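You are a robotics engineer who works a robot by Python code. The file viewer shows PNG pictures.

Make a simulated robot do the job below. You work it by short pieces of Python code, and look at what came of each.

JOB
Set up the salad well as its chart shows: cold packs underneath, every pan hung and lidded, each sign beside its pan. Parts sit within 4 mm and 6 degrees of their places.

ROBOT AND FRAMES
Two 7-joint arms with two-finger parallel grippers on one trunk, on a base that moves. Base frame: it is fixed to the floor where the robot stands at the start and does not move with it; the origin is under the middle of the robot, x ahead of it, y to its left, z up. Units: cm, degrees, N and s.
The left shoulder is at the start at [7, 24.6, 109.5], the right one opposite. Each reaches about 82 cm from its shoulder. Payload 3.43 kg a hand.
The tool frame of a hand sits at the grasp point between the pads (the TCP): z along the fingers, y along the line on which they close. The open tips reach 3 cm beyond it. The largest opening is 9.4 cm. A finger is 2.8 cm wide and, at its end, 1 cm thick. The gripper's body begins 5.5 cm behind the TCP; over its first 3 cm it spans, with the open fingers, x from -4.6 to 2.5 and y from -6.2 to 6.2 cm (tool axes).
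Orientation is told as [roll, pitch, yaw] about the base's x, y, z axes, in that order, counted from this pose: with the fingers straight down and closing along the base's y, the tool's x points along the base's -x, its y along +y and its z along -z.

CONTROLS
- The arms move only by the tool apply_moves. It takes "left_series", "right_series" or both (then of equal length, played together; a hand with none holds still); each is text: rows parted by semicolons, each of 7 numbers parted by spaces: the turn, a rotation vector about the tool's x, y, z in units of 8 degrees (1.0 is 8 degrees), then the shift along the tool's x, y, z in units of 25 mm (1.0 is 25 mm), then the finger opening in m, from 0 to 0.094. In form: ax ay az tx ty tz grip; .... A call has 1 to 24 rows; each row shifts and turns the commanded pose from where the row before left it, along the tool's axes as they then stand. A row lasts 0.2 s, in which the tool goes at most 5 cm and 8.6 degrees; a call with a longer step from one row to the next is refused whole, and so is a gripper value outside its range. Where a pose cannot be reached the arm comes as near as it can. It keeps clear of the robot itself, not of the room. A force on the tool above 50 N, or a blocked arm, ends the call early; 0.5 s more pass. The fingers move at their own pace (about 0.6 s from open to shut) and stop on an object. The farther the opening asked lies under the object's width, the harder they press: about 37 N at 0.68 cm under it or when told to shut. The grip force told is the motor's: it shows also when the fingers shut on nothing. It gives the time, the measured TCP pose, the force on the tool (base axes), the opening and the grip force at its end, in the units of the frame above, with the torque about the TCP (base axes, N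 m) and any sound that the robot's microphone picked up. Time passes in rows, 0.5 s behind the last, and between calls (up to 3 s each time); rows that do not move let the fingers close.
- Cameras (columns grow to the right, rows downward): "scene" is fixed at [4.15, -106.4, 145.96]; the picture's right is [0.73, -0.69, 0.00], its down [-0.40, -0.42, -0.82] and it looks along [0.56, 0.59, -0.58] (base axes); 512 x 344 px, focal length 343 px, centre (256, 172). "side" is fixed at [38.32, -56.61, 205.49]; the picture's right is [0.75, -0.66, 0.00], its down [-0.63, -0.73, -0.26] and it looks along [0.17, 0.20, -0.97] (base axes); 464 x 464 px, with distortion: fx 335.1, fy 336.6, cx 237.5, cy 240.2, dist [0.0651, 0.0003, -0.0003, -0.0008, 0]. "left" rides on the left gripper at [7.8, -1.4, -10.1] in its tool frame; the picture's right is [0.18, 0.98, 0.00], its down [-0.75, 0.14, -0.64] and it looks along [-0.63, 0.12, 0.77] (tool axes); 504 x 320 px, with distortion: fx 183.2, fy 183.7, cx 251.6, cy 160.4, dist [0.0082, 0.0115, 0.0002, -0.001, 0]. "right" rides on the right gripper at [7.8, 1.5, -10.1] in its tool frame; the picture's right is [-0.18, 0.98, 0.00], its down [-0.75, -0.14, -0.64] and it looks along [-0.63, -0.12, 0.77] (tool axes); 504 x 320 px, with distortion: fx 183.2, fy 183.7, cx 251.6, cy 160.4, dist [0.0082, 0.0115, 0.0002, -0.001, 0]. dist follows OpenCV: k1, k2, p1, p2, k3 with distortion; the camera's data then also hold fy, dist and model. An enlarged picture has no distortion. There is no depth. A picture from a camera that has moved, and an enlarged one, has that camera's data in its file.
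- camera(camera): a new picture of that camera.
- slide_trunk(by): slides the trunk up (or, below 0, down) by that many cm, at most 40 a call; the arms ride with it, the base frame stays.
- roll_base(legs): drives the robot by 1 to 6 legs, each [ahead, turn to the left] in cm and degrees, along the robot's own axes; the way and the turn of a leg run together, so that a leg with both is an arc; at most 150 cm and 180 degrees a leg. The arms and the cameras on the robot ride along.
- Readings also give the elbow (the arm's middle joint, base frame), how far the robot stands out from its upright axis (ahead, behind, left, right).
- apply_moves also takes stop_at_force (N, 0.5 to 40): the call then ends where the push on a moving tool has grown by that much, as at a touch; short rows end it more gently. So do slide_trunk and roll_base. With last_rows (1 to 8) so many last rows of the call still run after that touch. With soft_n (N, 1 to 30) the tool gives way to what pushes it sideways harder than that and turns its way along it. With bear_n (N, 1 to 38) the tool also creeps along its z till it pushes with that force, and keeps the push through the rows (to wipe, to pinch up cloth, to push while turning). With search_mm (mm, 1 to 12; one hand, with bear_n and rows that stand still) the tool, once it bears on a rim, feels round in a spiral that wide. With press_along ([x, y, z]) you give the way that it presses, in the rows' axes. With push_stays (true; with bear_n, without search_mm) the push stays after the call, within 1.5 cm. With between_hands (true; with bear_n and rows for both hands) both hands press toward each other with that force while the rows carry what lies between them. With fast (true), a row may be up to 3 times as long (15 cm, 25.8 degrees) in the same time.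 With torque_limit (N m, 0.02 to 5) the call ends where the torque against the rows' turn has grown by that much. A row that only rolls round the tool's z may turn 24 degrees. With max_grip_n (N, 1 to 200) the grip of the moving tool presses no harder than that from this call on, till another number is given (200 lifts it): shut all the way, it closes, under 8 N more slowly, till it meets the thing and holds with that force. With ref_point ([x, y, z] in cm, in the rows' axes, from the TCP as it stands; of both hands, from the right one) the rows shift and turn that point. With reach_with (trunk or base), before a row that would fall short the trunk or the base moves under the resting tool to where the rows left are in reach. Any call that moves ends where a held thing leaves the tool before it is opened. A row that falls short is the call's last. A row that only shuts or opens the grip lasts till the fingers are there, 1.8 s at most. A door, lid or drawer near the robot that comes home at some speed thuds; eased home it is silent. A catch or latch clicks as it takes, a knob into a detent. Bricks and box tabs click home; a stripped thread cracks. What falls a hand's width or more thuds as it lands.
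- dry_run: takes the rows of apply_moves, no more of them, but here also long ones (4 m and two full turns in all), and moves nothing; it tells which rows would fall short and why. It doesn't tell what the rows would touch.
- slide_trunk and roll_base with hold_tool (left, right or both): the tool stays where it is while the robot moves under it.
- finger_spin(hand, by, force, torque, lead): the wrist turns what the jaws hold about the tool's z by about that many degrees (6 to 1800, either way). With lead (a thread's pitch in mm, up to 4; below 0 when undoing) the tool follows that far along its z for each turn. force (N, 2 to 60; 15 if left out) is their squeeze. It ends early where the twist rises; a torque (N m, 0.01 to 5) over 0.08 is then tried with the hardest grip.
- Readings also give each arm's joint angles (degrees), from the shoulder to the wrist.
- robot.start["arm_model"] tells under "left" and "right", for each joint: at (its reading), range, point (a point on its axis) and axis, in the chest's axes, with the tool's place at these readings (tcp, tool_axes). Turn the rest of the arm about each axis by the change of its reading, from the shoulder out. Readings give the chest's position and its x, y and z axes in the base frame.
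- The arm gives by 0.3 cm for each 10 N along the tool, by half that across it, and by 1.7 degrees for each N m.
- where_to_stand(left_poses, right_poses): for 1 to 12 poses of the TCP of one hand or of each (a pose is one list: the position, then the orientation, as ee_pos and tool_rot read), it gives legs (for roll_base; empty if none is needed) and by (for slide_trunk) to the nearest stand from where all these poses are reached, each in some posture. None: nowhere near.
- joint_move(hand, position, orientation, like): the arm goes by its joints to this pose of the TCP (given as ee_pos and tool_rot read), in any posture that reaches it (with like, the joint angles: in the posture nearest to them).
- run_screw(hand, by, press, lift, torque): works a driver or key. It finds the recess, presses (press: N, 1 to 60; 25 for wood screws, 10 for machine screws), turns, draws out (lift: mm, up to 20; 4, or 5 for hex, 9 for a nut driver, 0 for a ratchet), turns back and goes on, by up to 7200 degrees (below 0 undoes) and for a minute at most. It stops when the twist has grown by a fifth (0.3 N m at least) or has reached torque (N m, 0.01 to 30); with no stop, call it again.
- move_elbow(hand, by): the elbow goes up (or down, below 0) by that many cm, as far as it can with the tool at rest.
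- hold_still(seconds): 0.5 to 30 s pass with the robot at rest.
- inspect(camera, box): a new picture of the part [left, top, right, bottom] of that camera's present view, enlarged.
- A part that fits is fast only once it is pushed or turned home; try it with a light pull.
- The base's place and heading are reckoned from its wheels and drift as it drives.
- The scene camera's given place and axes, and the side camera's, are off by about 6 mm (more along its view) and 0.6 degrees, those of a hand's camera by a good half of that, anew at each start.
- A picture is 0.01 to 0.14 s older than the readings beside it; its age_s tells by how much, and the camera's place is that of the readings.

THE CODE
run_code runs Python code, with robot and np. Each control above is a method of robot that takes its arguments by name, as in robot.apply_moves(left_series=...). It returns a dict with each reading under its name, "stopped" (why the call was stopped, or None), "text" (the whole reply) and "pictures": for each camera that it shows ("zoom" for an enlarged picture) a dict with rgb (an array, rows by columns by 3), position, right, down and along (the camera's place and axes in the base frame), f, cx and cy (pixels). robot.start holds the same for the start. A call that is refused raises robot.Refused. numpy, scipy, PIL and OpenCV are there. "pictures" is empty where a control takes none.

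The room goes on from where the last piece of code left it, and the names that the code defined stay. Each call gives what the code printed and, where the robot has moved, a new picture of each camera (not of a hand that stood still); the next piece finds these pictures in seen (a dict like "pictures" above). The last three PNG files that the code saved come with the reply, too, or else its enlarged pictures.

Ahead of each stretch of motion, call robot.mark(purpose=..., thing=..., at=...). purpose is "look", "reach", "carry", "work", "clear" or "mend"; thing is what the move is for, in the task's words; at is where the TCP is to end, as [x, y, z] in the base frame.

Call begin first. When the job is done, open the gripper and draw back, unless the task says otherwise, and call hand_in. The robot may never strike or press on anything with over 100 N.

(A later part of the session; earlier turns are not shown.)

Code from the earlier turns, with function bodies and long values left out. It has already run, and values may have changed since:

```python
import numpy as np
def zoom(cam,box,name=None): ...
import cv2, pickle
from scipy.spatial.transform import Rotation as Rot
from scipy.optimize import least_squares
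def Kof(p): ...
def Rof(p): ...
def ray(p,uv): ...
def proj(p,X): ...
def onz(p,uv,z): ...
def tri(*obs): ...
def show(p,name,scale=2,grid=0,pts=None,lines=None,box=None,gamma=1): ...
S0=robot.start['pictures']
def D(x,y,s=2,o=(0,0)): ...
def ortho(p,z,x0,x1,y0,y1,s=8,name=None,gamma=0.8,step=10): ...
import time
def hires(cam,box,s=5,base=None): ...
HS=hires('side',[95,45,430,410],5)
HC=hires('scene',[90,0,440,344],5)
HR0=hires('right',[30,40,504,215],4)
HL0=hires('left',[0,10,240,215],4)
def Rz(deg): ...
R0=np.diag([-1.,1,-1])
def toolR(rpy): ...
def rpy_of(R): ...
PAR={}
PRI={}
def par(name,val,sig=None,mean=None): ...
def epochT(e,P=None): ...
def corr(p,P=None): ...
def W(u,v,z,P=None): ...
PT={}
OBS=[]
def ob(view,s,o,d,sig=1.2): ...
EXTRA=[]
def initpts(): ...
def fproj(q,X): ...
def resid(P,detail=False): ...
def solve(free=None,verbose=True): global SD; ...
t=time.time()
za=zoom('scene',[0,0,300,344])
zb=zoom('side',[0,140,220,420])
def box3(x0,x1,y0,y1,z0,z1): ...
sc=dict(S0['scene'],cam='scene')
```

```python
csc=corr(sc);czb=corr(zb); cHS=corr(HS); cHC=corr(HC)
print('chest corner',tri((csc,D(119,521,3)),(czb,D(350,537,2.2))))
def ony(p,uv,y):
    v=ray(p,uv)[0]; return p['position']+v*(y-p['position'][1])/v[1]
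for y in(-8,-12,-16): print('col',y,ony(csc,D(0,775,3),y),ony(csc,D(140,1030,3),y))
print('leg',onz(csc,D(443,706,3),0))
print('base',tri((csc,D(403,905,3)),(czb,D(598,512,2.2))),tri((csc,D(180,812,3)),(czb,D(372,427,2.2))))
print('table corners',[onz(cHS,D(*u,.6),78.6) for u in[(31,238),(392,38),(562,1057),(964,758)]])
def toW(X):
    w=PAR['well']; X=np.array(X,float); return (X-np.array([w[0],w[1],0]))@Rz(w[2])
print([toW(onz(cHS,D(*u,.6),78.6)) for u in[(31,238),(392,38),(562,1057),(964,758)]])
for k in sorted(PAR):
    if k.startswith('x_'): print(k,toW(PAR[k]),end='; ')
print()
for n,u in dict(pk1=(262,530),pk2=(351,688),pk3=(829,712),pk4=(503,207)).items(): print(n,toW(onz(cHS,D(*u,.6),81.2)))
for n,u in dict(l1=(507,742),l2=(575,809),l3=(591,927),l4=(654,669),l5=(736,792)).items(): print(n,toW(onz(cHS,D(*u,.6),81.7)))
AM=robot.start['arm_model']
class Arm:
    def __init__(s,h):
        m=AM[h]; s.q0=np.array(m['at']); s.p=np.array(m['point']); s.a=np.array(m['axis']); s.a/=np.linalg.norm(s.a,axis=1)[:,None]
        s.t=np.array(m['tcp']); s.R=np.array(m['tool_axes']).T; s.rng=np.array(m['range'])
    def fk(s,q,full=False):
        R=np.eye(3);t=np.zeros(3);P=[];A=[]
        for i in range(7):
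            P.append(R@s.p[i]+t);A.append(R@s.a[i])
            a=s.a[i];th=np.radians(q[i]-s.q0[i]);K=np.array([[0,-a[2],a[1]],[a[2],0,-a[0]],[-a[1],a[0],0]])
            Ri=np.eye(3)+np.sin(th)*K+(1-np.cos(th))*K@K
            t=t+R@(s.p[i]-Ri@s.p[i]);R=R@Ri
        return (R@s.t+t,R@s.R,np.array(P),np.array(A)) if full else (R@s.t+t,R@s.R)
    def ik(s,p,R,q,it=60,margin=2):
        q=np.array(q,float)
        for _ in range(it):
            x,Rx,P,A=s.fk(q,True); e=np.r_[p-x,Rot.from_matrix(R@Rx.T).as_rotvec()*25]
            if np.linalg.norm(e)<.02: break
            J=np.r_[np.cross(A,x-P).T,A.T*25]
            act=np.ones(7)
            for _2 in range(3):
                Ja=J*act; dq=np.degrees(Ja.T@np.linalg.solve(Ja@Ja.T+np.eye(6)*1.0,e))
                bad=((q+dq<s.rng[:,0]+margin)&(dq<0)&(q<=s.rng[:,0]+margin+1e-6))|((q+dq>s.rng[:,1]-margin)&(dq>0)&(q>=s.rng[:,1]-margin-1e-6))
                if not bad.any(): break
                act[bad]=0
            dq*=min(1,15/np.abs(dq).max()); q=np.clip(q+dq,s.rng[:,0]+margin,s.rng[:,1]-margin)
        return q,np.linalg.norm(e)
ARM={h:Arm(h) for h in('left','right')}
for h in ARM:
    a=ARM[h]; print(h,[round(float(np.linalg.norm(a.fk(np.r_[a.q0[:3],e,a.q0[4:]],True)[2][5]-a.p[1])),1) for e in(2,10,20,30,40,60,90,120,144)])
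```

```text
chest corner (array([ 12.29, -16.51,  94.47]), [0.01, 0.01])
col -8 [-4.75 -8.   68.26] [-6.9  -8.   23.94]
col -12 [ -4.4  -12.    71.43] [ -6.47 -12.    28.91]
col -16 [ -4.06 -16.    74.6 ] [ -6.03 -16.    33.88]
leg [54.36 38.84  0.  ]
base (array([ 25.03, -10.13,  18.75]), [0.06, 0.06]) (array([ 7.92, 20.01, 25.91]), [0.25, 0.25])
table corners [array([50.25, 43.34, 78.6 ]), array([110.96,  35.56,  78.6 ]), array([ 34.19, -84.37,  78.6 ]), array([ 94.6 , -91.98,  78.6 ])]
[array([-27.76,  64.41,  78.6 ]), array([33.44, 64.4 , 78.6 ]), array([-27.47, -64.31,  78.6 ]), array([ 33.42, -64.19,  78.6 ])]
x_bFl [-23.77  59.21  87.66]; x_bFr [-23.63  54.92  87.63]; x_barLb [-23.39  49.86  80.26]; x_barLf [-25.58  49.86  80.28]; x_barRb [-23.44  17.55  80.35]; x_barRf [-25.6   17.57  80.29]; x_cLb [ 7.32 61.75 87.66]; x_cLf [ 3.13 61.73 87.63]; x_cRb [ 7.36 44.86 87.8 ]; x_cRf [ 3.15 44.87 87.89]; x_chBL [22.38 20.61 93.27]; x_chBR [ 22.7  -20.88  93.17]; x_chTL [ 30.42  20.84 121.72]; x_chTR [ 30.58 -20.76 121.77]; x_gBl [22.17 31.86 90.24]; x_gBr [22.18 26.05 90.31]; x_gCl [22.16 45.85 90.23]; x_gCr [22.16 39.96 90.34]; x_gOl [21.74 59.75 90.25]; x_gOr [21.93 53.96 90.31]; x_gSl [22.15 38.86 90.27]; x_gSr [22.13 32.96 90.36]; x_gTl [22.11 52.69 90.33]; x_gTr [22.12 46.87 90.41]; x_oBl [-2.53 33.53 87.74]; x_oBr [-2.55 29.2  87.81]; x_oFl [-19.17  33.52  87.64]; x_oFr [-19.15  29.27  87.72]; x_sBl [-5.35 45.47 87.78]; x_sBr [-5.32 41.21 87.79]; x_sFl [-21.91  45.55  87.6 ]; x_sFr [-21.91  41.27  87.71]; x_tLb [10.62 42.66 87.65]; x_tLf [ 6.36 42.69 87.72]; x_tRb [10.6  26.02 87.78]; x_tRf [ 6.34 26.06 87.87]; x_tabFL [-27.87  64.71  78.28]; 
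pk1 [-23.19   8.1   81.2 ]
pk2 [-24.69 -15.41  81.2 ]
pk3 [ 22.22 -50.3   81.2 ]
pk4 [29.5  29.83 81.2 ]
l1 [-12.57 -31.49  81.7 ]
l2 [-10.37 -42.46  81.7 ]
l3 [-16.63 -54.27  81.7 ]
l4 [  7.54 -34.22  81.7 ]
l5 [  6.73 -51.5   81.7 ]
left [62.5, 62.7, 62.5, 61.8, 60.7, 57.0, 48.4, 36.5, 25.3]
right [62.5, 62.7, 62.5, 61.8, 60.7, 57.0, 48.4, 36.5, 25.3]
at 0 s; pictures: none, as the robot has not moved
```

```python
def Wp(L): return [W(*x) for x in L]
def wbox(u0,u1,v0,v1,z0,z1): return [Wp(l) for l in box3(u0,u1,v0,v1,z0,z1)]
# rack corners
print('rack FL top',toW(tri((cHS,D(75,217,2.5,(520,40))),(cHC,D(88,270,2.8,(520,300))))[0]))
zr_=83.6
for n,u in dict(FL=(75,217),BR=(725,882),FR=(628,941)).items(): print(n,toW(onz(cHS,D(*u,2.5,(520,40)),zr_)))
# gripper overlay
s=robot.start
def tooln(h,L,s=s): return [np.array(s[h+'_ee_pos'])+toolR(s[h+'_tool_rot'])@np.array(x,float) for x in L]
ln=[tooln('right',l) for l in box3(-2.5,2.5,-5.3,5.3,-6.2,-8)+box3(-1.4,1.4,4.7,5.7,3,0)+box3(-1.4,1.4,-4.7,-5.7,3,0)]
show(cHC,'a.png',2.2,50,box=(50,0,400,480),gamma=.8,lines=ln)
show(cHS,'b.png',2.5,50,box=(80,720,520,1120),gamma=.8,lines=ln,pts=tooln('right',[(7.8,1.5,-10.1),(0,0,-19)]))
show(cHS,'c.png',2.5,50,box=(680,200,960,480),gamma=.8,lines=wbox(26.8,32.2,23.4,36.2,78.6,81.2)+wbox(20,24.3,25.5,60.5,78.6,zr_))
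```

```text
rack FL top [19.96 59.53 84.03]
FL [20.14 59.87 83.6 ]
BR [23.93 26.15 83.6 ]
FR [20.08 26.11 83.6 ]
at 0 s; pictures: a.png, b.png, c.png
```

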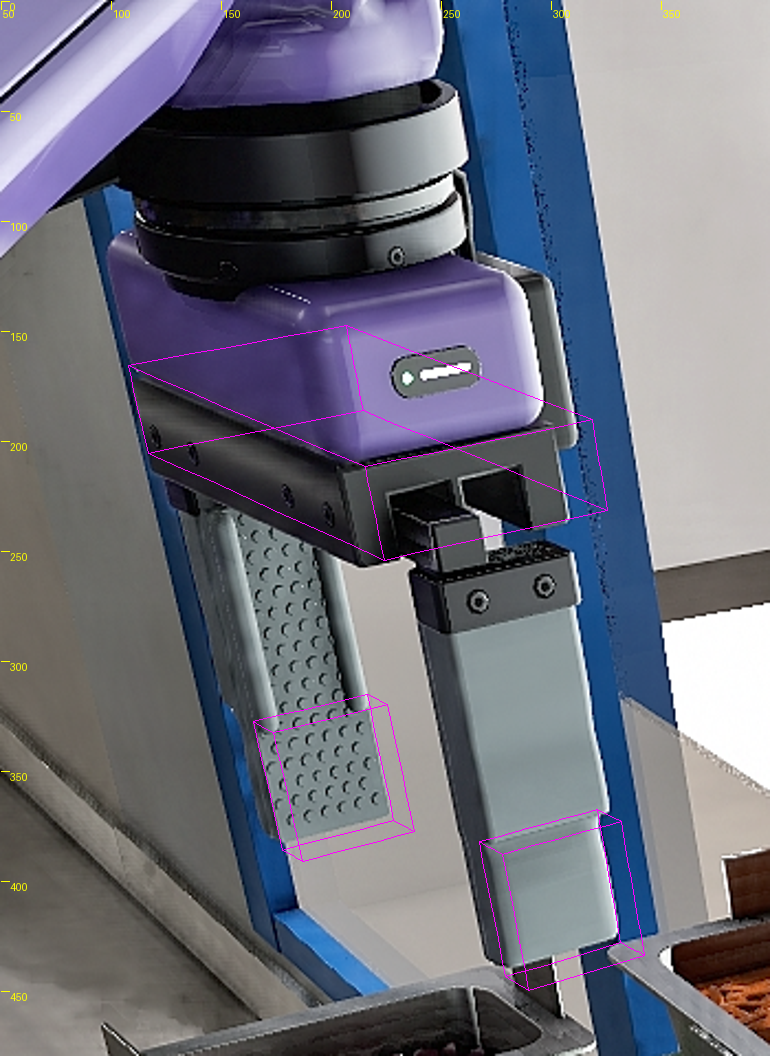

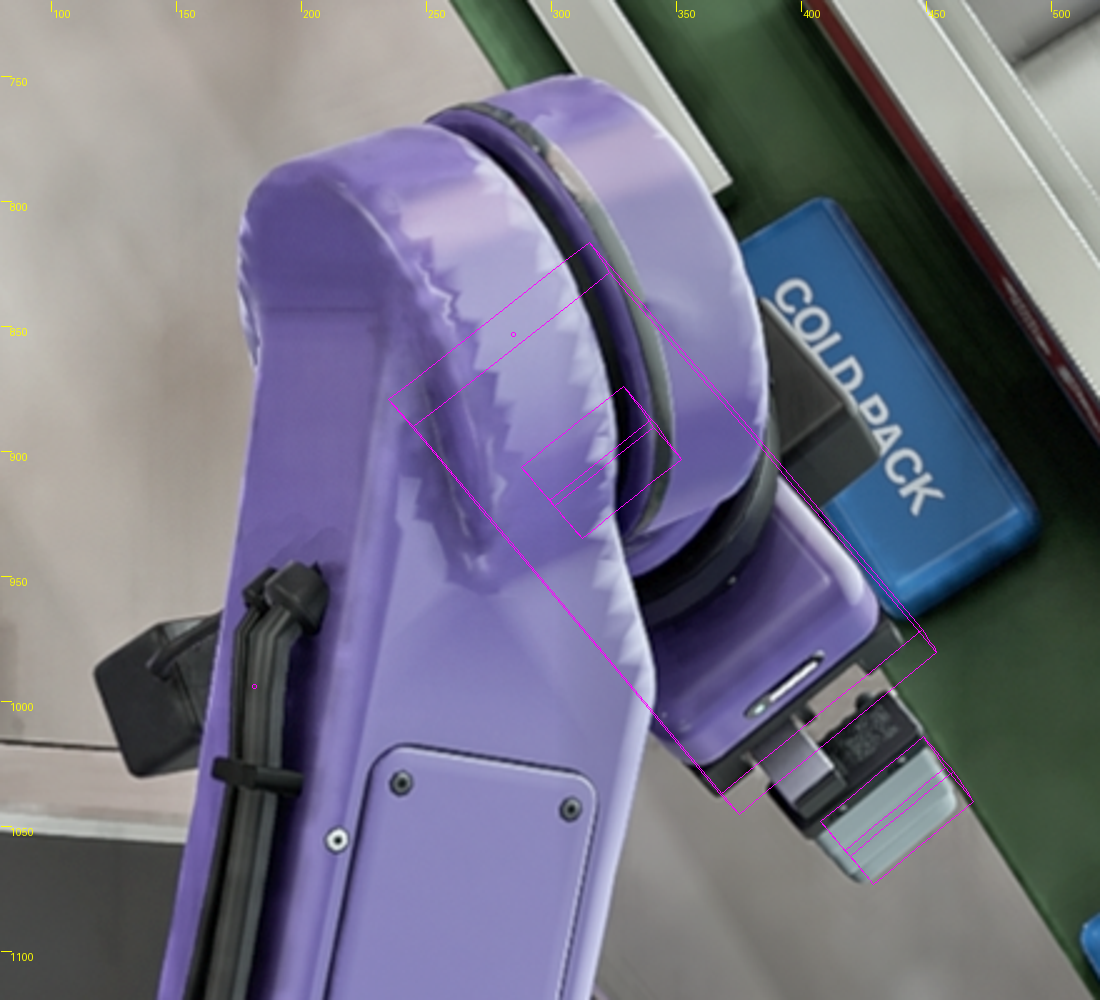

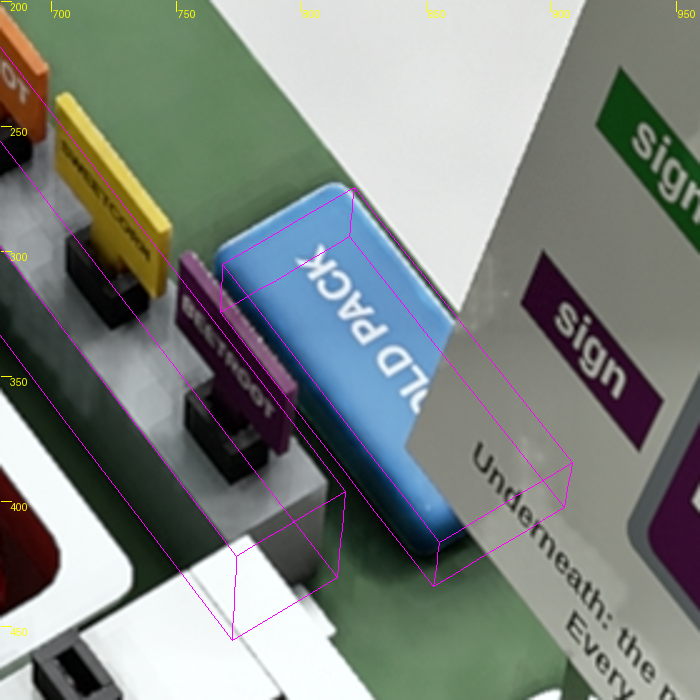

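```python
def gR(yaw,tilt=0,pitch=0):
    """tool rotation in well frame: yaw about z; tilt about the tool's y (closing axis)"""
    return Rz(yaw)@R0@Rot.from_euler('y',tilt,degrees=True).as_matrix()@Rot.from_euler('x',pitch,degrees=True).as_matrix()
rng=np.random.default_rng(0)
def reach(h,stand,cz,pos,R,n=14):
    Rs=Rz(stand[2]); p=Rs.T@(np.array(pos)-np.array([stand[0],stand[1],cz])); Rl=Rs.T@R; a=ARM[h]; out=[]
    for i in range(n):
        q0=a.q0 if i==0 else np.r_[rng.uniform([40,0,-90,20],[165,90,90,130]),rng.uniform(-160,160,3)]
        q,e=a.ik(p,Rl,q0)
        if e<.05:
            P=a.fk(q,True)[2]; m=np.min(np.minimum(q-a.rng[:,0],a.rng[:,1]-q)[[0,1,2,4,5,6]]); out.append((m,q,P[3]))
    d=np.linalg.norm(p-19*Rl[:,2]-a.p[1])
    return d,sorted(out,key=lambda o:-o[0])
def test(stand,cz,L):
    for n,h,pos,R in L:
        d,o=reach(h,stand,cz,pos,R)
        print('%-10s %-5s d=%.1f n=%d'%(n,h,d,len(o)),(round(o[0][0]),o[0][1].round(0),o[0][2].round(0)) if o else '')
LB=[('pk4','left',(29.4,30.6,82.2),gR(-90)),('pk4 up','left',(29.4,30.6,97),gR(-90)),('pkBL','left',(7,8.45,82.6),gR(-90)),
('pk3','right',(22.2,-50.3,82.2),gR(90)),('pk3','right',(22.2,-50.3,82.2),gR(-90)),('pkBR','right',(7,-8.45,82.6),gR(90)),('pkBR','right',(7,-8.45,82.6),gR(-90)),
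('olive s','left',(22,56.9,90.5),gR(-90)),('olive s','left',(22,56.9,90.5),gR(90)),('sockR2','left',(8,-20.8,96.5),gR(-90)),('sockR2','left',(8,-20.8,96.5),gR(90)),('sockR1','left',(-8,-20.8,96.5),gR(90)),('sockR1','left',(-8,-20.8,96.5),gR(-90)),('sockL1','left',(-10.7,20.8,96.5),gR(-90)),('sockL1','left',(-10.7,20.8,96.5),gR(90))]
test((-36,2,0),109.5,LB)
```

```text
pk4        left  d=59.1 n=13 (53, array([88., 30., 76., 50., 71., 93., 81.]), array([33., 37., -2.]))
pk4 up     left  d=58.9 n=13 (52, array([ 102.,   31.,   77.,   51.,  -41., -112.,  -34.]), array([33., 37.,  5.]))
pkBL       left  d=41.1 n=10 (54, array([  75.,   33.,   93.,  109.,  -69., -108.,   20.]), array([32., 38., -6.]))
pk3        right d=58.8 n=12 (74, array([ 96.,  53.,  59.,  51., -45., -86., -71.]), array([ 26., -46.,   1.]))
pk3        right d=58.8 n=12 (63, array([107.,  47.,  34.,  52., -29., -78., 102.]), array([ 28., -45.,   4.]))
pkBR       right d=39.5 n=9 (60, array([  81.,   41.,   87.,  113.,  -69., -102.,   14.]), array([ 30., -41.,  -4.]))
pkBR       right d=39.5 n=11 (61, array([ 96.,  38.,  70., 113.,  63.,  87., -41.]), array([ 31., -40.,   2.]))
olive s    left  d=59.3 n=13 (65, array([105.,  55.,  60.,  49., -41., -99., -69.]), array([26., 47.,  3.]))
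olive s    left  d=59.3 n=11 (62, array([106.,  54.,  57.,  49., -40., -98., 110.]), array([26., 47.,  4.]))
sockR2     left  d=60.5 n=0 
sockR2     left  d=60.5 n=0 
sockR1     left  d=52.2 n=0 
sockR1     left  d=52.2 n=0 
sockL1     left  d=20.1 n=0 
sockL1     left  d=20.1 n=0
at 0 s; pictures: none, as the robot has not moved
```

```python
from scipy import ndimage
a=ARM['left']; N=3000000
Q=rng.uniform([-20,-18,-135,25],[165,140,135,138],(N,4))
def rotv(ax,th,V):
    c,s=np.cos(th)[:,None],np.sin(th)[:,None]; return V*c+np.cross(ax,V)*s+ax*(V@ax)[:,None]*(1-c)
Wr=np.tile(a.p[5],(N,1)); Fd=np.tile(-a.a[4],(N,1)); El=np.tile(a.p[3],(N,1))
for i in(3,2,1,0):
    th=np.radians(Q[:,i]-a.q0[i]); Wr=rotv(a.a[i],th,Wr-a.p[i])+a.p[i]; Fd=rotv(a.a[i],th,Fd)
    if i<3: El=rotv(a.a[i],th,El-a.p[i])+a.p[i]
bend=np.degrees(np.arccos(-Fd[:,2]))
inch=lambda X,r:(X[:,0]<12.3+r)&(np.abs(X[:,1])<16.5+r)&(X[:,2]>-15-r)
ok=(bend<112)&(bend>15)&(El[:,2]>Wr[:,2]-4)&~inch(El,6)&~inch(Wr,11)&~inch((El+Wr)/2,6)&(Wr[:,0]>10)
lo=np.array([-10,-50,-50.]); G=np.zeros((48,75,50),bool); I=((Wr[ok]-lo)/2).round().astype(int); I=I[(I>=0).all(1)&(I<G.shape).all(1)]; G[tuple(I.T)]=True
G=ndimage.binary_closing(G); SDF=2*(ndimage.distance_transform_edt(G)-ndimage.distance_transform_edt(~G))
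def marg(h,st,cz,pts):
    p=(np.array(pts,float)+[0,0,19]-[st[0],st[1],cz])@Rz(st[2])
    if h=='right': p[:,1]*=-1
    return ndimage.map_coordinates(SDF,((p-lo)/2).T,order=1,mode='nearest')
def best(Ls,Rs,top=6,hs=range(-50,21,5),czs=(109.5,115,120,125)):
    res=[]
    for u in range(-62,-33,2):
        for v in range(-30,40,2):
            for hd in hs:
                for cz in czs:
                    m=99
                    if Ls: m=marg('left',(u,v,hd),cz,Ls).min()
                    if Rs and m>-3: m=min(m,marg('right',(u,v,hd),cz,Rs).min())
                    res.append((round(m,1),u,v,hd,cz))
    res.sort(reverse=True); print(res[:top]); return res
signsL=[(22.1,v,z) for v in(28.9,56.9) for z in(90.5,96)]+[(u,20.8,96.5) for u in(-10.7,10.7)]+[(u,-20.8,96.5) for u in(-8,8)]
print('signs');r1=best(signsL,[])
pansL=[(-24.5,33.7,82),(0,0,90),(-7,57,88),(-5.3,43.4,88),(-2.5,31.4,88),(5.2,44.9,88),(8.5,26,88),(-10.7,17,92),(10.7,17,92),(-8,-17,92),(8,-17,92),(8,-17,100)]
print('pans outer');r2=best(pansL,[])
pansL2=pansL[:5]+[(5.2,61.7,88),(8.5,42.7,88),(-10.7,17,92),(10.7,17,92),(-8,-.5,92),(8,-.5,92)]
lidsR=[(-12.6,-31.5,82),(-16.6,-54.3,82),(6.7,-51.5,82),(-10.7,8.8,93),(10.7,8.8,93),(-8,-8.8,93)]
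print('pans inner + lids');r3=best(pansL2,lidsR)
print('pans outer + lids');r4=best(pansL,lidsR)
print('far packs');r5=best([(29.4,30.6,82),(29.4,30.6,95),(7,8.5,82.6)],[(22.2,-50.3,82),(7,-8.5,82.6)])
```

```text
signs
[(np.float64(-2.3), -52, 8, -25, 115), (np.float64(-2.4), -50, 6, -20, 109.5), (np.float64(-2.4), -52, 10, -30, 125), (np.float64(-2.4), -58, 18, -50, 120), (np.float64(-2.5), -46, 2, -10, 109.5), (np.float64(-2.5), -48, 4, -15, 109.5)]
pans outer
[(np.float64(5.4), -46, -12, 0, 125), (np.float64(5.4), -48, -12, 0, 120), (np.float64(5.4), -50, -12, -5, 120), (np.float64(5.4), -52, -10, -15, 125), (np.float64(5.4), -58, -6, -25, 120), (np.float64(5.3), -44, -14, 5, 125)]
pans inner + lids
[(np.float64(3.5), -46, 2, 5, 125), (np.float64(3.2), -42, 0, 10, 125), (np.float64(3.1), -44, 0, 5, 125), (np.float64(3.0), -42, -2, 5, 125), (np.float64(3.0), -42, -4, 5, 125), (np.float64(3.0), -44, 2, 10, 125)]
pans outer + lids
[(np.float64(2.5), -40, -10, 10, 125), (np.float64(2.3), -40, -8, 10, 125), (np.float64(2.3), -40, -12, 10, 125), (np.float64(2.3), -42, -14, 15, 125), (np.float64(2.1), -40, -6, 5, 125), (np.float64(2.1), -42, -10, 10, 125)]
far packs
[(np.float64(7.6), -34, -4, -5, 109.5), (np.float64(7.4), -34, -6, -5, 109.5), (np.float64(6.8), -34, -8, -5, 109.5), (np.float64(6.7), -34, -2, -5, 109.5), (np.float64(6.6), -34, 2, 0, 109.5), (np.float64(6.6), -34, 0, 0, 109.5)]
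at 0 s; pictures: none, as the robot has not moved
```

```python
par('wx',1.35,.1); par('ztip',2.8,.25); par('ypad',0,.08)
def toolpt(s,h,e,fn):
    p=np.array(s[h+'_ee_pos']);R=toolR(s[h+'_tool_rot'])
    def f(P):
        Re,te=epochT(e,P); return Re@(p+R@np.array([float(np.squeeze(c)) for c in fn(P)]))+te
    return f
def addtips(tag,s,h,e):
    g=s[h+'_opening']/2
    for sy,ny in((1,'p'),(-1,'m')):
        for sx,nx in((1,'n'),(-1,'f')):
            PT[tag+ny+nx]=toolpt(s,h,e,lambda P,sx=sx,sy=sy:(sx*P['wx'],sy*(g+P['ypad']),P['ztip']))
addtips('tR0',robot.start,'right',0); addtips('tL0',robot.start,'left',0)
ob(HR0,1.3,(560,0),dict(tR0pn=(738,318),tR0pf=(733,492),tR0mn=(76,433),tR0mf=(143,578)),3)
ob(HC,2.2,(50,0),dict(tR0pn=(287,840),tR0pf=(389,813)),2)
ob(HL0,1.2,(0,0),dict(tL0mn=(887,464),tL0mf=(891,626)),3)
tabs=['bFl','bFr','cLb','cLf','cRb','cRf','oBl','oBr','oFl','oFr','sBl','sBr','sFl','sFr','tLb','tLf','tRb','tRf']
sg_=['gBl','gBr','gCl','gCr','gOl','gOr','gSl','gSr','gTl','gTr']
par('ztab',87.7);par('zsign',90.3)
EXTRA[:]=[lambda P:np.array([(P['x_'+k][2]-P['ztab'][0])/.06 for k in tabs]),lambda P:np.array([(P['x_'+k][2]-P['zsign'][0])/.06 for k in sg_]),lambda P:(P['x_tabFL'][2]-P['zt'])/.2]
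solve()
def rbox(l,w,h,r,n=4):
    """points of a rounded box, bottom centre at origin, l along y, w along x"""
    P=[]
    for sx in(-1,1):
        for sy in(-1,1):
            for sz in(-1,1):
                c=np.array([sx*(w/2-r),sy*(l/2-r),h/2+sz*(h/2-r)])
                for el in np.linspace(0,np.pi/2,n):
                    for az in np.linspace(0,np.pi/2,n): P.append(c+r*np.array([sx*np.cos(el)*np.cos(az),sy*np.cos(el)*np.sin(az),sz*np.sin(el)]))
    return np.array(P)
from scipy.spatial import ConvexHull
def hull_sd(uv,pts):
    E=ConvexHull(uv).equations; return (pts@E[:,:2].T+E[:,2]).max(1)
def bluecont(p,uv0,rad=12):
    im=cv2.GaussianBlur(p['rgb'].astype(np.float32),(0,0),.8); b=(im[...,2]-im[...,1])/(im.sum(2)+30)
    m=(b>.035).astype(np.uint8); m=cv2.morphologyEx(m,cv2.MORPH_CLOSE,np.ones((3,3)))
    cs,_=cv2.findContours(m,cv2.RETR_EXTERNAL,cv2.CHAIN_APPROX_NONE); pts=np.concatenate([c[:,0] for c in cs if len(c)>60]).astype(float)
    return pts[np.abs(hull_sd(uv0,pts))<rad]
PK={'pk1':[-23.2,8.1,0],'pk2':[-24.7,-15.4,-3],'pk3':[22.2,-50.3,3],'pk4':[29.4,30.6,0]}
def pkpts(q,dims): 
    return rbox(*dims)@Rz(PAR['well'][2]+q[2]).T+W(q[0],q[1],PAR['zt'])
dims=[12.8,5.5,2.6,.5]; cHS,cHC,cHR0=corr(HS),corr(HC),corr(HR0)
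use={'pk1':[cHC,cHR0],'pk2':[cHS,cHC,cHR0],'pk3':[cHS,cHC],'pk4':[cHS]}
for rad in(12,4):
    C={(k,i):bluecont(p,proj(p,pkpts(PK[k],dims)),rad) for k in use for i,p in enumerate(use[k])}
    def rr(x): return np.concatenate([hull_sd(proj(p,pkpts(x[4+3*j:7+3*j],x[:4])),C[k,i])+.5 for j,k in enumerate(use) for i,p in enumerate(use[k])])
    s=least_squares(rr,np.r_[dims,np.concatenate([PK[k] for k in use])],loss='cauchy',f_scale=1.); dims=s.x[:4]
    for j,k in enumerate(use): PK[k]=s.x[4+3*j:7+3*j]
print(dims,PK,np.median(np.abs(s.fun)))
def hullline(p,X):
    return X[np.r_[(v:=ConvexHull(proj(p,X)).vertices),v[0]]]
show(cHR0,'a.png',1.3,50,box=(560,0,1500,300),lines=[hullline(cHR0,pkpts(PK[k],dims)) for k in('pk1','pk2')])
show(cHC,'b.png',1.3,50,box=(250,700,700,1120),lines=[hullline(cHC,pkpts(PK[k],dims)) for k in('pk1','pk2')])
```

```text
rms px 1.2300668156517645
[('right', 0, 'oFl', [1.5, 3.0]), ('left', 0, 'tabFL', [-0.7, 4.1]), ('left', 0, 'kL3', [-0.3, 4.9]), ('side', None, 'chTR', [-3.1, -0.4]), ('scene', None, 'chTR', [3.5, -0.5]), ('scene', None, 'tR0pf', [3.0, -1.2]), ('left', 0, 'tL0mn', [0.2, 3.2]), ('left', 0, 'tL0mf', [-0.0, -4.3])]
c_scene [ 0.17  0.13 -0.57 -0.44  0.11  0.01] +- [0.19 0.19 0.28 0.06 0.1  0.08]
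c_side [ 0.56  0.61 -0.14 -0.25 -0.21  0.1 ] +- [0.25 0.26 0.31 0.12 0.12 0.1 ]
c_left [-0.05 -0.11  0.18  0.03 -0.09 -0.11] +- [0.06 0.13 0.22 0.18 0.17 0.12]
c_right [ 0.08  0.28  0.57 -0.44 -0.28 -0.12] +- [0.04 0.12 0.17 0.1  0.11 0.08]
e0 [-0.  0. -0.] +- [0. 0. 0.]
well [ 69.94 -24.18  -7.33] +- [0.12 0.09 0.11]
a [18.35] +- [0.06]
b [22.86] +- [0.06]
a2 [16.2] +- [0.05]
b2 [17.71] +- [0.05]
a3 [15.14] +- [0.05]
b3 [16.49] +- [0.05]
zd [89.28] +- [0.2]
zl [88.66] +- [0.21]
n [1.19] +- [0.04]
zt [78.26] +- [0.24]
zf [78.86] +- [0.24]
zp [79.53] +- [0.22]
pu [6.97] +- [0.03]
pw [3.09] +- [0.02]
pv1 [1.69] +- [0.02]
pv2 [15.26] +- [0.05]
zs [91.05] +- [0.2]
sv [20.91] +- [0.06]
suL [10.7] +- [0.06]
suR [8.08] +- [0.05]
wx [1.4] +- [0.03]
ztip [2.67] +- [0.18]
ypad [0.08] +- [0.05]
ztab [87.47] +- [0.2]
zsign [90.02] +- [0.22]
[13.07  5.78  2.61  0.81] {'pk1': array([-23.92,   9.14,  -0.42]), 'pk2': array([-24.76, -15.3 ,  -2.25]), 'pk3': array([ 22.66, -50.72,   1.13]), 'pk4': array([29.64, 30.75,  2.06])} 0.48438872595500015
at 0 s; pictures: a.png, b.png
```

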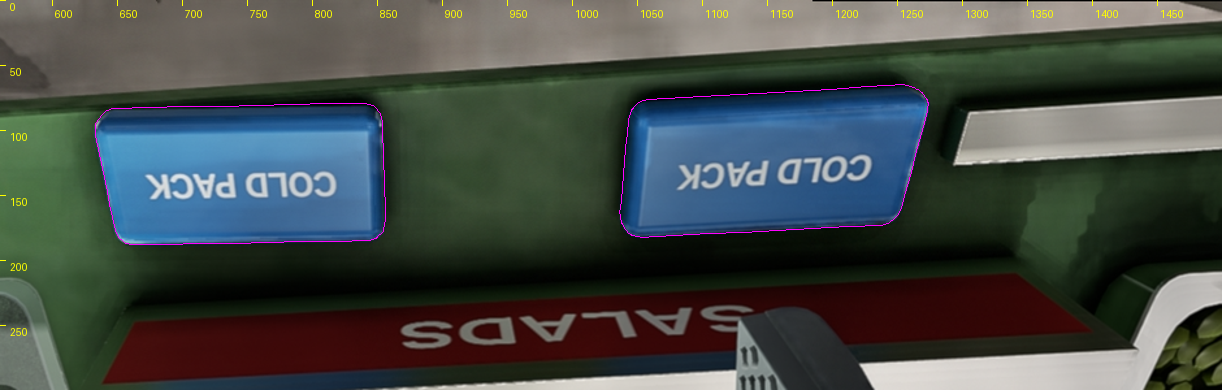

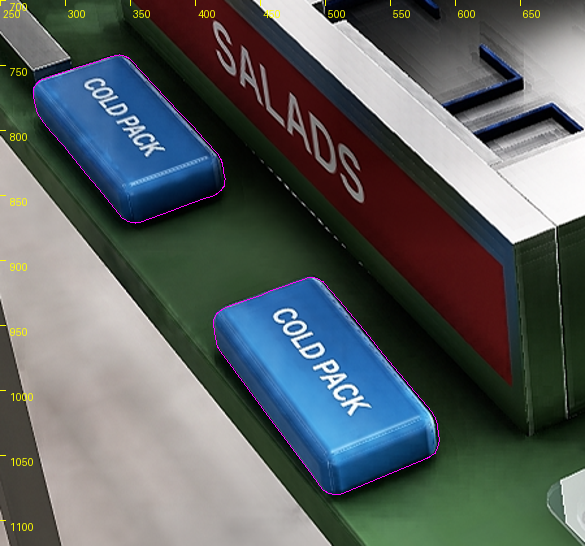

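```python
RD=dict(robot.start); EP=0; LOG=[]
GRIP={'left':.094,'right':.094}
def upd(r):
    for k,v in r.items():
        if k not in('pictures','text'): RD[k]=v
    LOG.append({k:v for k,v in r.items() if k!='pictures'}); return r
def pose(h): return np.array(RD[h+'_ee_pos'],float),toolR(RD[h+'_tool_rot'])
def w2r(pos,R=None):
    """well frame -> robot's reckoned frame"""
    Re,te=epochT(EP); p=Re.T@(W(*pos)-te)
    return p if R is None else (p,Re.T@Rz(PAR['well'][2])@R)
def r2w(p,R):
    Re,te=epochT(EP); return toW(Re@p+te),Rz(PAR['well'][2]).T@Re@R
def wpose(h): return r2w(*pose(h))
def wp(pos,R,g=None,v=4.0,w=8.0,hold=0): return dict(pos=np.array(pos,float),R=R,g=g,v=v,w=w,hold=hold)
def plan(h,wps,smooth=2.0,start=None,n=None):
    p0,Rs=start if start is not None else pose(h)
    K=[np.r_[p0,0,0,0,GRIP[h]]];T=[0.]
    for w in wps:
        p,R=w2r(w['pos'],w['R']); rv=Rot.from_matrix(R@Rs.T).as_rotvec()
        if np.linalg.norm(rv)>1e-6:
            alt=rv*(1-2*np.pi/np.linalg.norm(rv))
            if np.linalg.norm(alt-K[-1][3:6])<np.linalg.norm(rv-K[-1][3:6]): rv=alt
        k=np.r_[p,rv,K[-1][6] if w['g'] is None else w['g']]
        dt=max(np.linalg.norm(k[:3]-K[-1][:3])/w['v'],np.degrees(np.linalg.norm(k[3:6]-K[-1][3:6]))/w['w'],1e-3)
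        K.append(k);T.append(T[-1]+dt)
        if w['hold']: K.append(k);T.append(T[-1]+w['hold'])
    K=np.array(K);T=np.array(T); tot=T[-1]+smooth; N=int(np.ceil(tot-1e-6)) if n is None else n
    S=[]
    for t in np.linspace(0,tot,N+1):
        tt=t-np.linspace(0,smooth,21); S.append([np.interp(tt,T,K[:,j]).mean() for j in range(7)])
    S=np.array(S); rows=[]; Rp=Rs
    for i in range(1,N+1):
        R=Rot.from_rotvec(S[i,3:6]).as_matrix()@Rs
        rows.append(np.r_[np.degrees(Rot.from_matrix(Rp.T@R).as_rotvec())/8,Rp.T@(S[i,:3]-S[i-1,:3])/2.5,S[i,6]]); Rp=R
    return np.array(rows),S
def txt(rows): return '; '.join(' '.join('%.4f'%x for x in r[:6])+' %.4f'%min(.094,max(0,r[6])) for r in rows)
def status(h):
    p,R=wpose(h); print(h,'well',p,'rpy',rpy_of(R),'open',RD[h+'_opening'],'gripF',RD[h+'_finger_force'],'F',RD[h+'_force'],'T',RD[h+'_ft_torque'],'q',RD[h+'_joint angles'],'elb',RD[h+'_elbow'],'chest z',RD['chest position'][2])
def run(left=None,right=None,quiet=False,**kw):
    S={h:np.array(r) for h,r in(('left',left),('right',right)) if r is not None}
    n=max(len(r) for r in S.values())
    for h in S:
        if len(S[h])<n: S[h]=np.vstack([S[h]]+[np.r_[np.zeros(6),S[h][-1,6]]]*(n-len(S[h])))
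    for i in range(0,n,24):
        r=upd(robot.apply_moves(**{h+'_series':txt(S[h][i:i+24]) for h in S},**kw))
        for h in S: GRIP[h]=float(S[h][i:i+24][-1,6])
        if r['stopped']: print('STOPPED',r['stopped']); break
    extra=[l for l in r['text'].split('\n') if not any(l.startswith(k) for k in('left_','right_','clock','trunk travel','robot x','stands out','chest'))]
    if not quiet:
        print('rows',n,'clock',RD['clock'],extra)
        for h in S: status(h)
    return r
def dry(h,rows):
    r=robot.dry_run(**{h+'_series':txt(rows)}); print('dry',h,len(rows),r['text']); return r
def go(h,wps,smooth=2.0,**kw):
    rows,_=plan(h,wps,smooth); return run(**{h:rows},**kw)
def grip(h,g,n=1,**kw): return run(**{h:[np.r_[np.zeros(6),g]]*n},**kw)
def mark(purpose,thing,pos): robot.mark(purpose=purpose,thing=thing,at=[round(float(x),1) for x in w2r(pos)])
def coarse(h,wps):
    rows=[];p0,Rp=pose(h)
    for w in wps:
        p,R=w2r(w['pos'],w['R']); rows.append(np.r_[np.degrees(Rot.from_matrix(Rp.T@R).as_rotvec())/8,Rp.T@(p-p0)/2.5,GRIP[h]]); p0,Rp=p,R
    return np.array(rows)
status('right');status('left')
k=PK['pk2']; Rk=gR(90+k[2]); k1=PK['pk1']
dry('right',coarse('right',[wp((k[0],k[1],95),Rk),wp((k[0],k[1],81.7),Rk),wp((k[0],k[1],95),Rk),wp((-7,-8.5,95),gR(90)),wp((-7,-8.5,82.3),gR(90)),wp((-7,-8.5,95),gR(90)),wp((k1[0],k1[1],95),gR(90)),wp((k1[0],k1[1],81.7),gR(90)),wp((k1[0],k1[1],95),gR(90)),wp((-7,8.5,95),gR(90)),wp((-7,8.5,82.3),gR(90))]))
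```

```text
right well [-29.9   -7.25 117.71] rpy [ 0.   -0.1   7.43] open 9.39 gripF 0.1 F [-0.5, 0.2, -0.3] T [-0.01, 0.0, -0.04] q [169.6, 52.1, 41.7, 106.2, -0.7, -126.5, 83.4] elb [12.65, -46.39, 128.07] chest z 109.45
left well [-31.98  70.25 114.94] rpy [0.   0.   7.33] open 9.4 gripF 0.0 F [-0.4, -1.2, 0.5] T [0.03, 0.01, -0.01] q [152.6, 0.8, -45.0, 74.9, 50.3, -102.2, -11.8] elb [22.0, 27.45, 134.33] chest z 109.45
dry right 11 every row is in reach
at 0 s; pictures: scene, side
```

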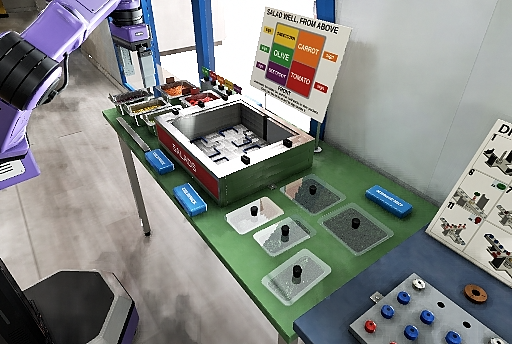

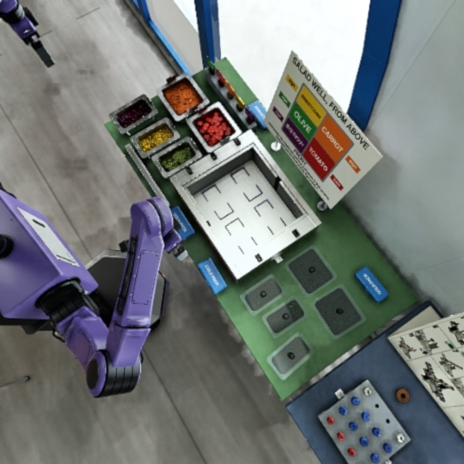

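```python
mark('reach','cold pack',(k[0],k[1],81.7))
r=go('right',[wp((k[0],k[1],94),Rk,g=.072)])
def snap(cam,box,s=4):
    p=hires(cam,box,s); p['epoch']=EP if cam in('left','right') else None; p['rd']=dict(RD); return p
V1=snap('right',[120,0,504,230],3)
def pocket_lines():
    L=[];P=PAR
    for su in(-1,1):
        for sv in(-1,1):
            u0,u1=su*P['pu']-P['pw'],su*P['pu']+P['pw']
            for v,d in((sv*P['pv1'],sv),(sv*P['pv2'],-sv)): L.append([W(u0,v+3.9*d,P['zp']),W(u0,v,P['zp']),W(u1,v,P['zp']),W(u1,v+3.9*d,P['zp'])])
    return L
def well_lines():
    P=PAR;rect=lambda a,b,z:[W(-a,-b,z),W(a,-b,z),W(a,b,z),W(-a,b,z),W(-a,-b,z)]
    return [rect(P['a'],P['b'],P['zd']),rect(P['a2'],P['b2'],P['zd']),rect(P['a3'],P['b3'],P['zl'])]
c=corr(V1); show(c,'a.png',1.1,50,lines=pocket_lines()+well_lines()+[hullline(c,pkpts(PK[n],dims)) for n in('pk1','pk2')])
```

```text
rows 13 clock 3.5 ["right joints allow a turn about the tool's z of: [280.0, -160.0]"]
right well [-24.75 -15.35  93.81] rpy [ 0.1   0.   87.93] open 7.18 gripF 0.1 F [0.3, 1.2, -0.3] T [-0.02, 0.0, -0.02] q [127.6, 79.6, 55.3, 115.9, -48.1, -108.8, -11.4] elb [13.81, -52.66, 112.88] chest z 109.48
at 3 s; pictures: scene, right, side, a.png
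```

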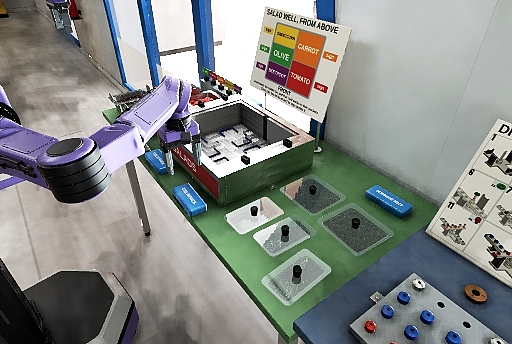

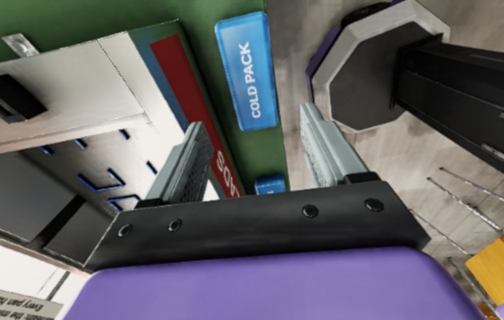

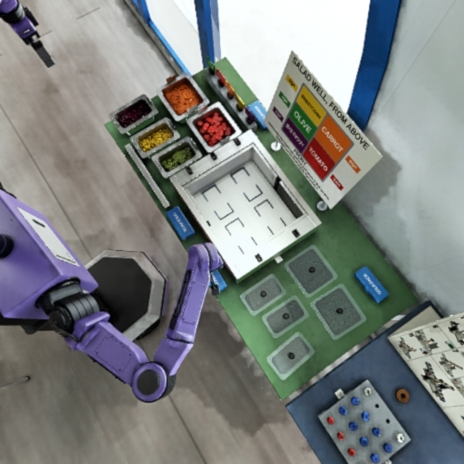

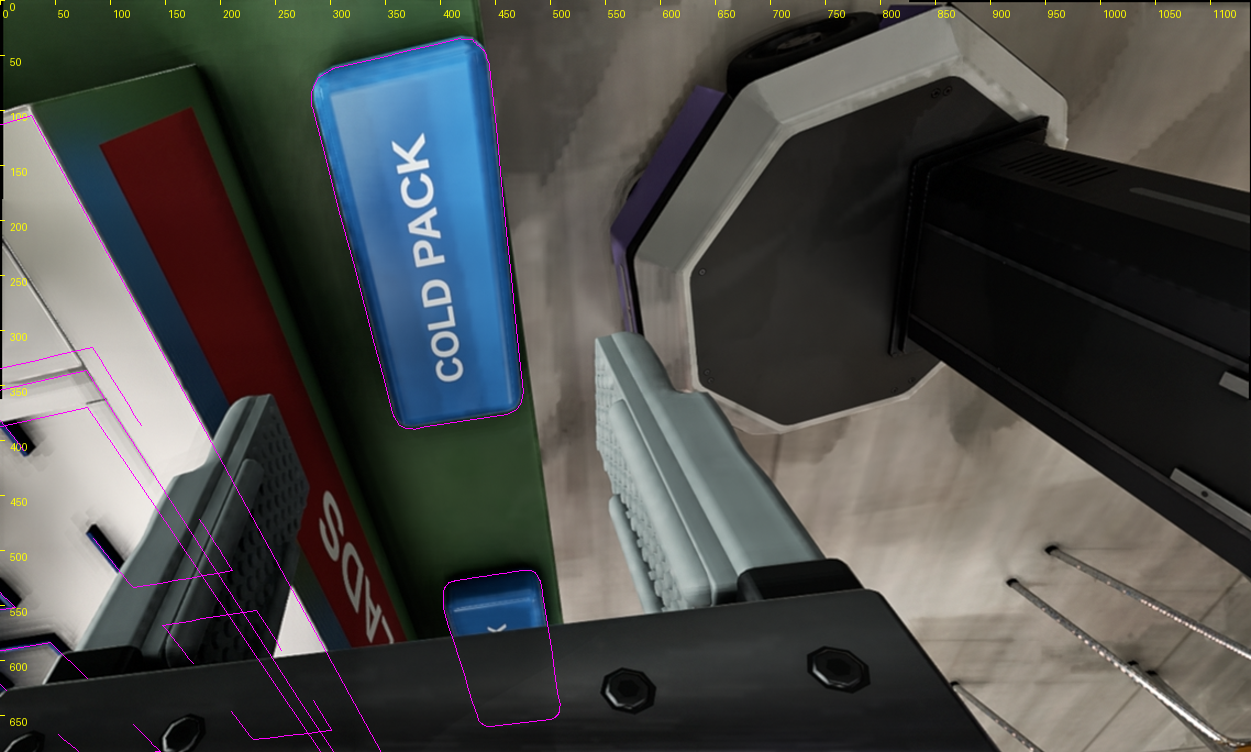

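```python
V1b=snap('right',[0,15,175,250],4); c=corr(V1b); show(c,'a.png',1.2,50,gamma=1.1)
C1=snap('scene',[140,110,225,185],6); show(C1,'b.png',2,50,gamma=.8)
```

```text
at 3 s; pictures: a.png, b.png
```

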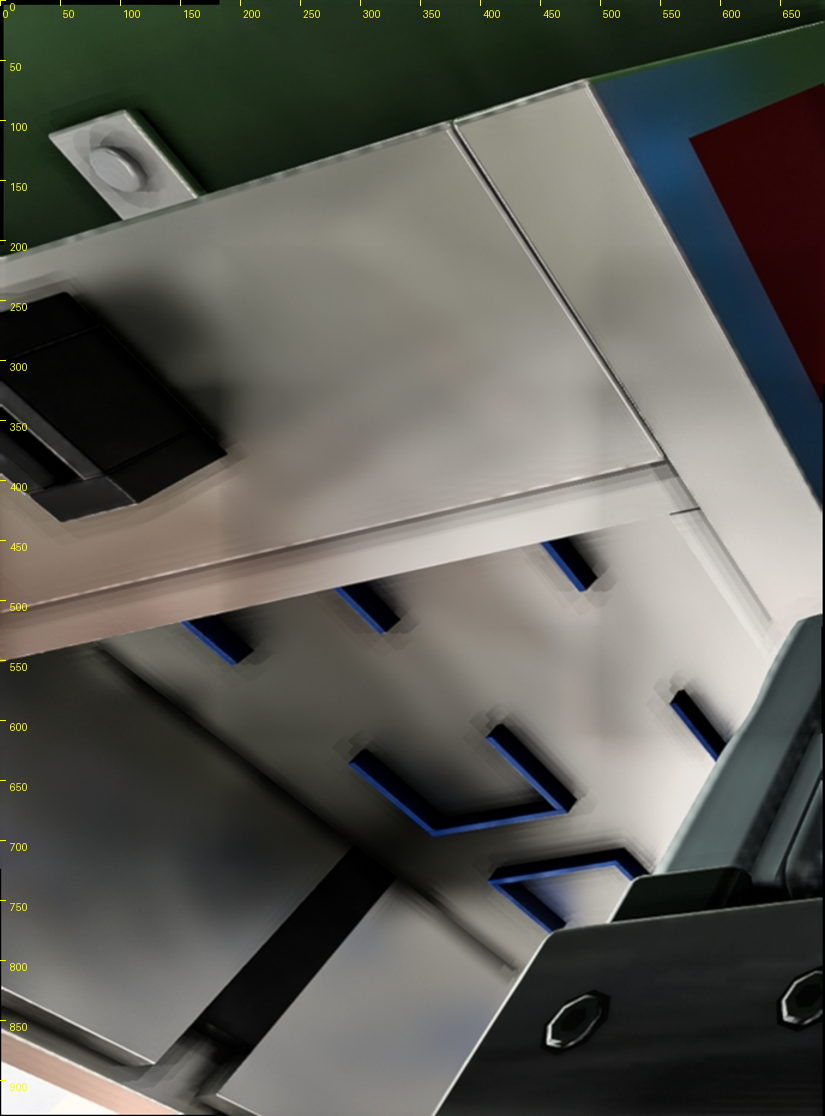

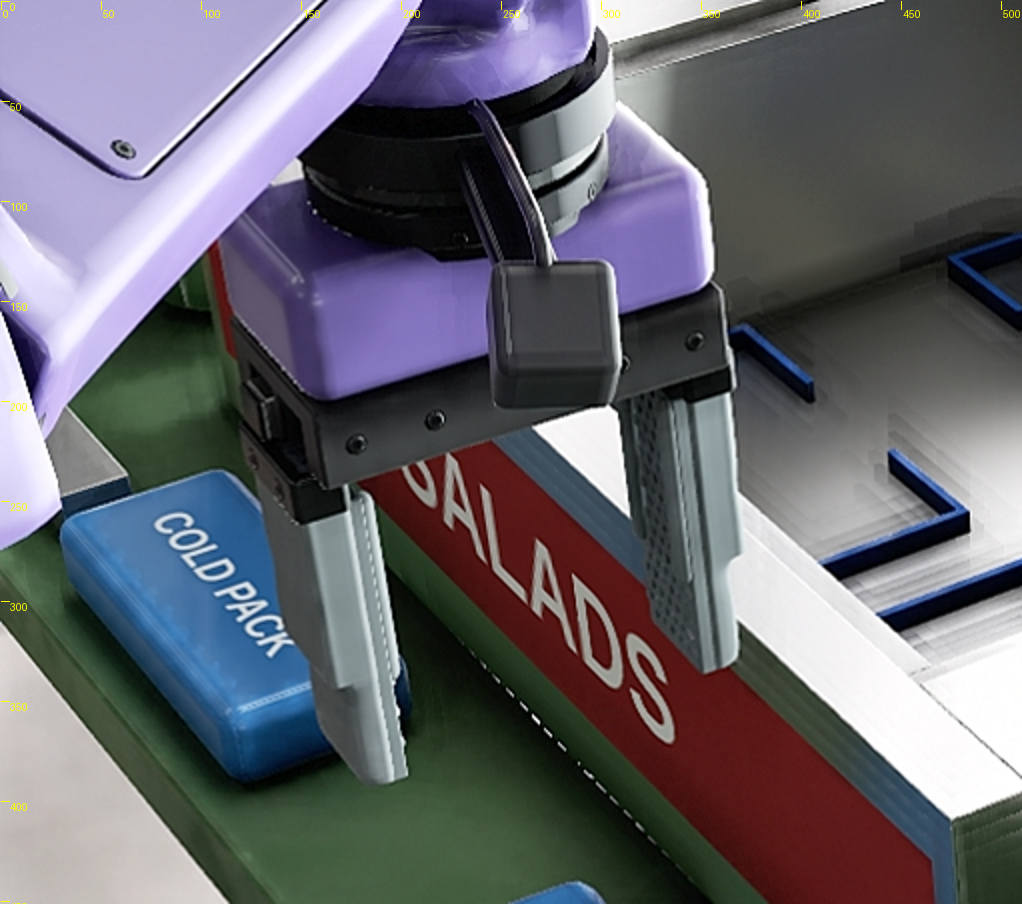

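```python
ob(V1b,1.2,(0,0),dict(oFR=(587,80),sFR=(452,122),dFR=(666,461),lFR=(669,514),pBRbi=(434,833),pBRfi=(564,811),pBLfi=(616,863),pBLbi=(492,882),nBR=(156,1064),nBL=(217,1096),nfBR=(352,848),nfBL=(395,879)),2.5)
addtips('tR1',V1['rd'],'right',0)
ob(V1,1.1,(0,0),dict(obFR=(195,65),tR1pn=(596,339),tR1pf=(597,472),tR1mn=(272,396),tR1mf=(309,490)),2.5)
ob(C1,2,(0,0),dict(tR1pn=(408,776),tR1mn=(703,673),tR1mf=(651,615)),2)
t=time.time();solve();print(time.time()-t)
def fitpacks(use,fixdims=False):
    global dims
    use={k:[corr(p) for p in v] for k,v in use.items()}
    for rad in(10,4):
        C={(k,i):bluecont(p,proj(p,pkpts(PK[k],dims)),rad) for k in use for i,p in enumerate(use[k])}
        def rr(x): return np.concatenate([hull_sd(proj(p,pkpts(x[4+3*j:7+3*j],dims if fixdims else x[:4])),C[k,i])-1.0 for j,k in enumerate(use) for i,p in enumerate(use[k])])
        s=least_squares(rr,np.r_[dims,np.concatenate([PK[k] for k in use])],loss='cauchy',f_scale=1.); dims=s.x[:4]
        for j,k in enumerate(use): PK[k]=s.x[4+3*j:7+3*j]
    print(dims,PK,np.median(np.abs(s.fun)))
fitpacks({'pk1':[HC,HR0],'pk2':[HS,HC,HR0,V1],'pk3':[HS,HC],'pk4':[HS]})
c=corr(V1); show(c,'a.png',1.6,50,box=(0,0,600,680),lines=pocket_lines()+well_lines()+[hullline(c,pkpts(PK[n],dims)) for n in('pk1','pk2')])
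```

```text
rms px 2.225225447997622
[('right', 0, 'oFl', [1.8, 3.1]), ('left', 0, 'tabFL', [-0.7, 4.2]), ('left', 0, 'kL3', [-0.3, 4.7]), ('side', None, 'chTR', [-3.1, -0.4]), ('scene', None, 'chTR', [3.5, -0.5]), ('right', 0, 'tR0pn', [6.8, -1.3]), ('right', 0, 'tR0pf', [4.6, -0.3]), ('right', 0, 'tR0mn', [6.0, -1.1]), ('right', 0, 'tR0mf', [6.6, 2.3]), ('scene', None, 'tR0pn', [-3.3, -0.7]), ('left', 0, 'tL0mn', [0.4, 3.1]), ('left', 0, 'tL0mf', [-0.0, -4.1]), ('right', 0, 'tR1pn', [-6.0, 0.2]), ('right', 0, 'tR1pf', [-4.5, -21.9]), ('right', 0, 'tR1mn', [-4.1, -0.7]), ('scene', None, 'tR1pn', [3.6, -1.5])]
c_scene [ 0.43  0.18 -0.63 -0.44  0.05 -0.03] +- [0.16 0.18 0.2  0.06 0.09 0.07]
c_side [ 0.67  0.73 -0.22 -0.2  -0.21  0.05] +- [0.24 0.25 0.27 0.11 0.11 0.09]
c_left [-0.01 -0.09  0.17  0.08 -0.05 -0.15] +- [0.06 0.12 0.22 0.17 0.16 0.11]
c_right [-0.07  0.25  0.69 -0.5  -0.14 -0.13] +- [0.04 0.12 0.15 0.06 0.07 0.07]
e0 [-0.  0. -0.] +- [0. 0. 0.]
well [ 70.03 -24.22  -7.27] +- [0.06 0.06 0.09]
a [18.38] +- [0.04]
b [22.89] +- [0.04]
a2 [16.22] +- [0.04]
b2 [17.73] +- [0.04]
a3 [15.16] +- [0.04]
b3 [16.51] +- [0.04]
zd [89.21] +- [0.19]
zl [88.61] +- [0.19]
n [1.19] +- [0.03]
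zt [78.21] +- [0.21]
zf [78.85] +- [0.21]
zp [79.48] +- [0.19]
pu [6.98] +- [0.02]
pw [3.1] +- [0.02]
pv1 [1.7] +- [0.02]
pv2 [15.27] +- [0.05]
zs [90.99] +- [0.19]
sv [20.93] +- [0.04]
suL [10.72] +- [0.05]
suR [8.08] +- [0.04]
wx [1.41] +- [0.02]
ztip [2.65] +- [0.18]
ypad [0.04] +- [0.03]
ztab [87.41] +- [0.19]
zsign [89.96] +- [0.21]
4.706126689910889
[12.88  5.56  2.54  0.75] {'pk1': array([-23.94,   9.14,  -0.46]), 'pk2': array([-24.79, -15.31,  -2.27]), 'pk3': array([ 22.71, -50.78,   1.12]), 'pk4': array([29.71, 30.8 ,  2.32])} 0.4335211863191262
at 3 s; pictures: a.png
```

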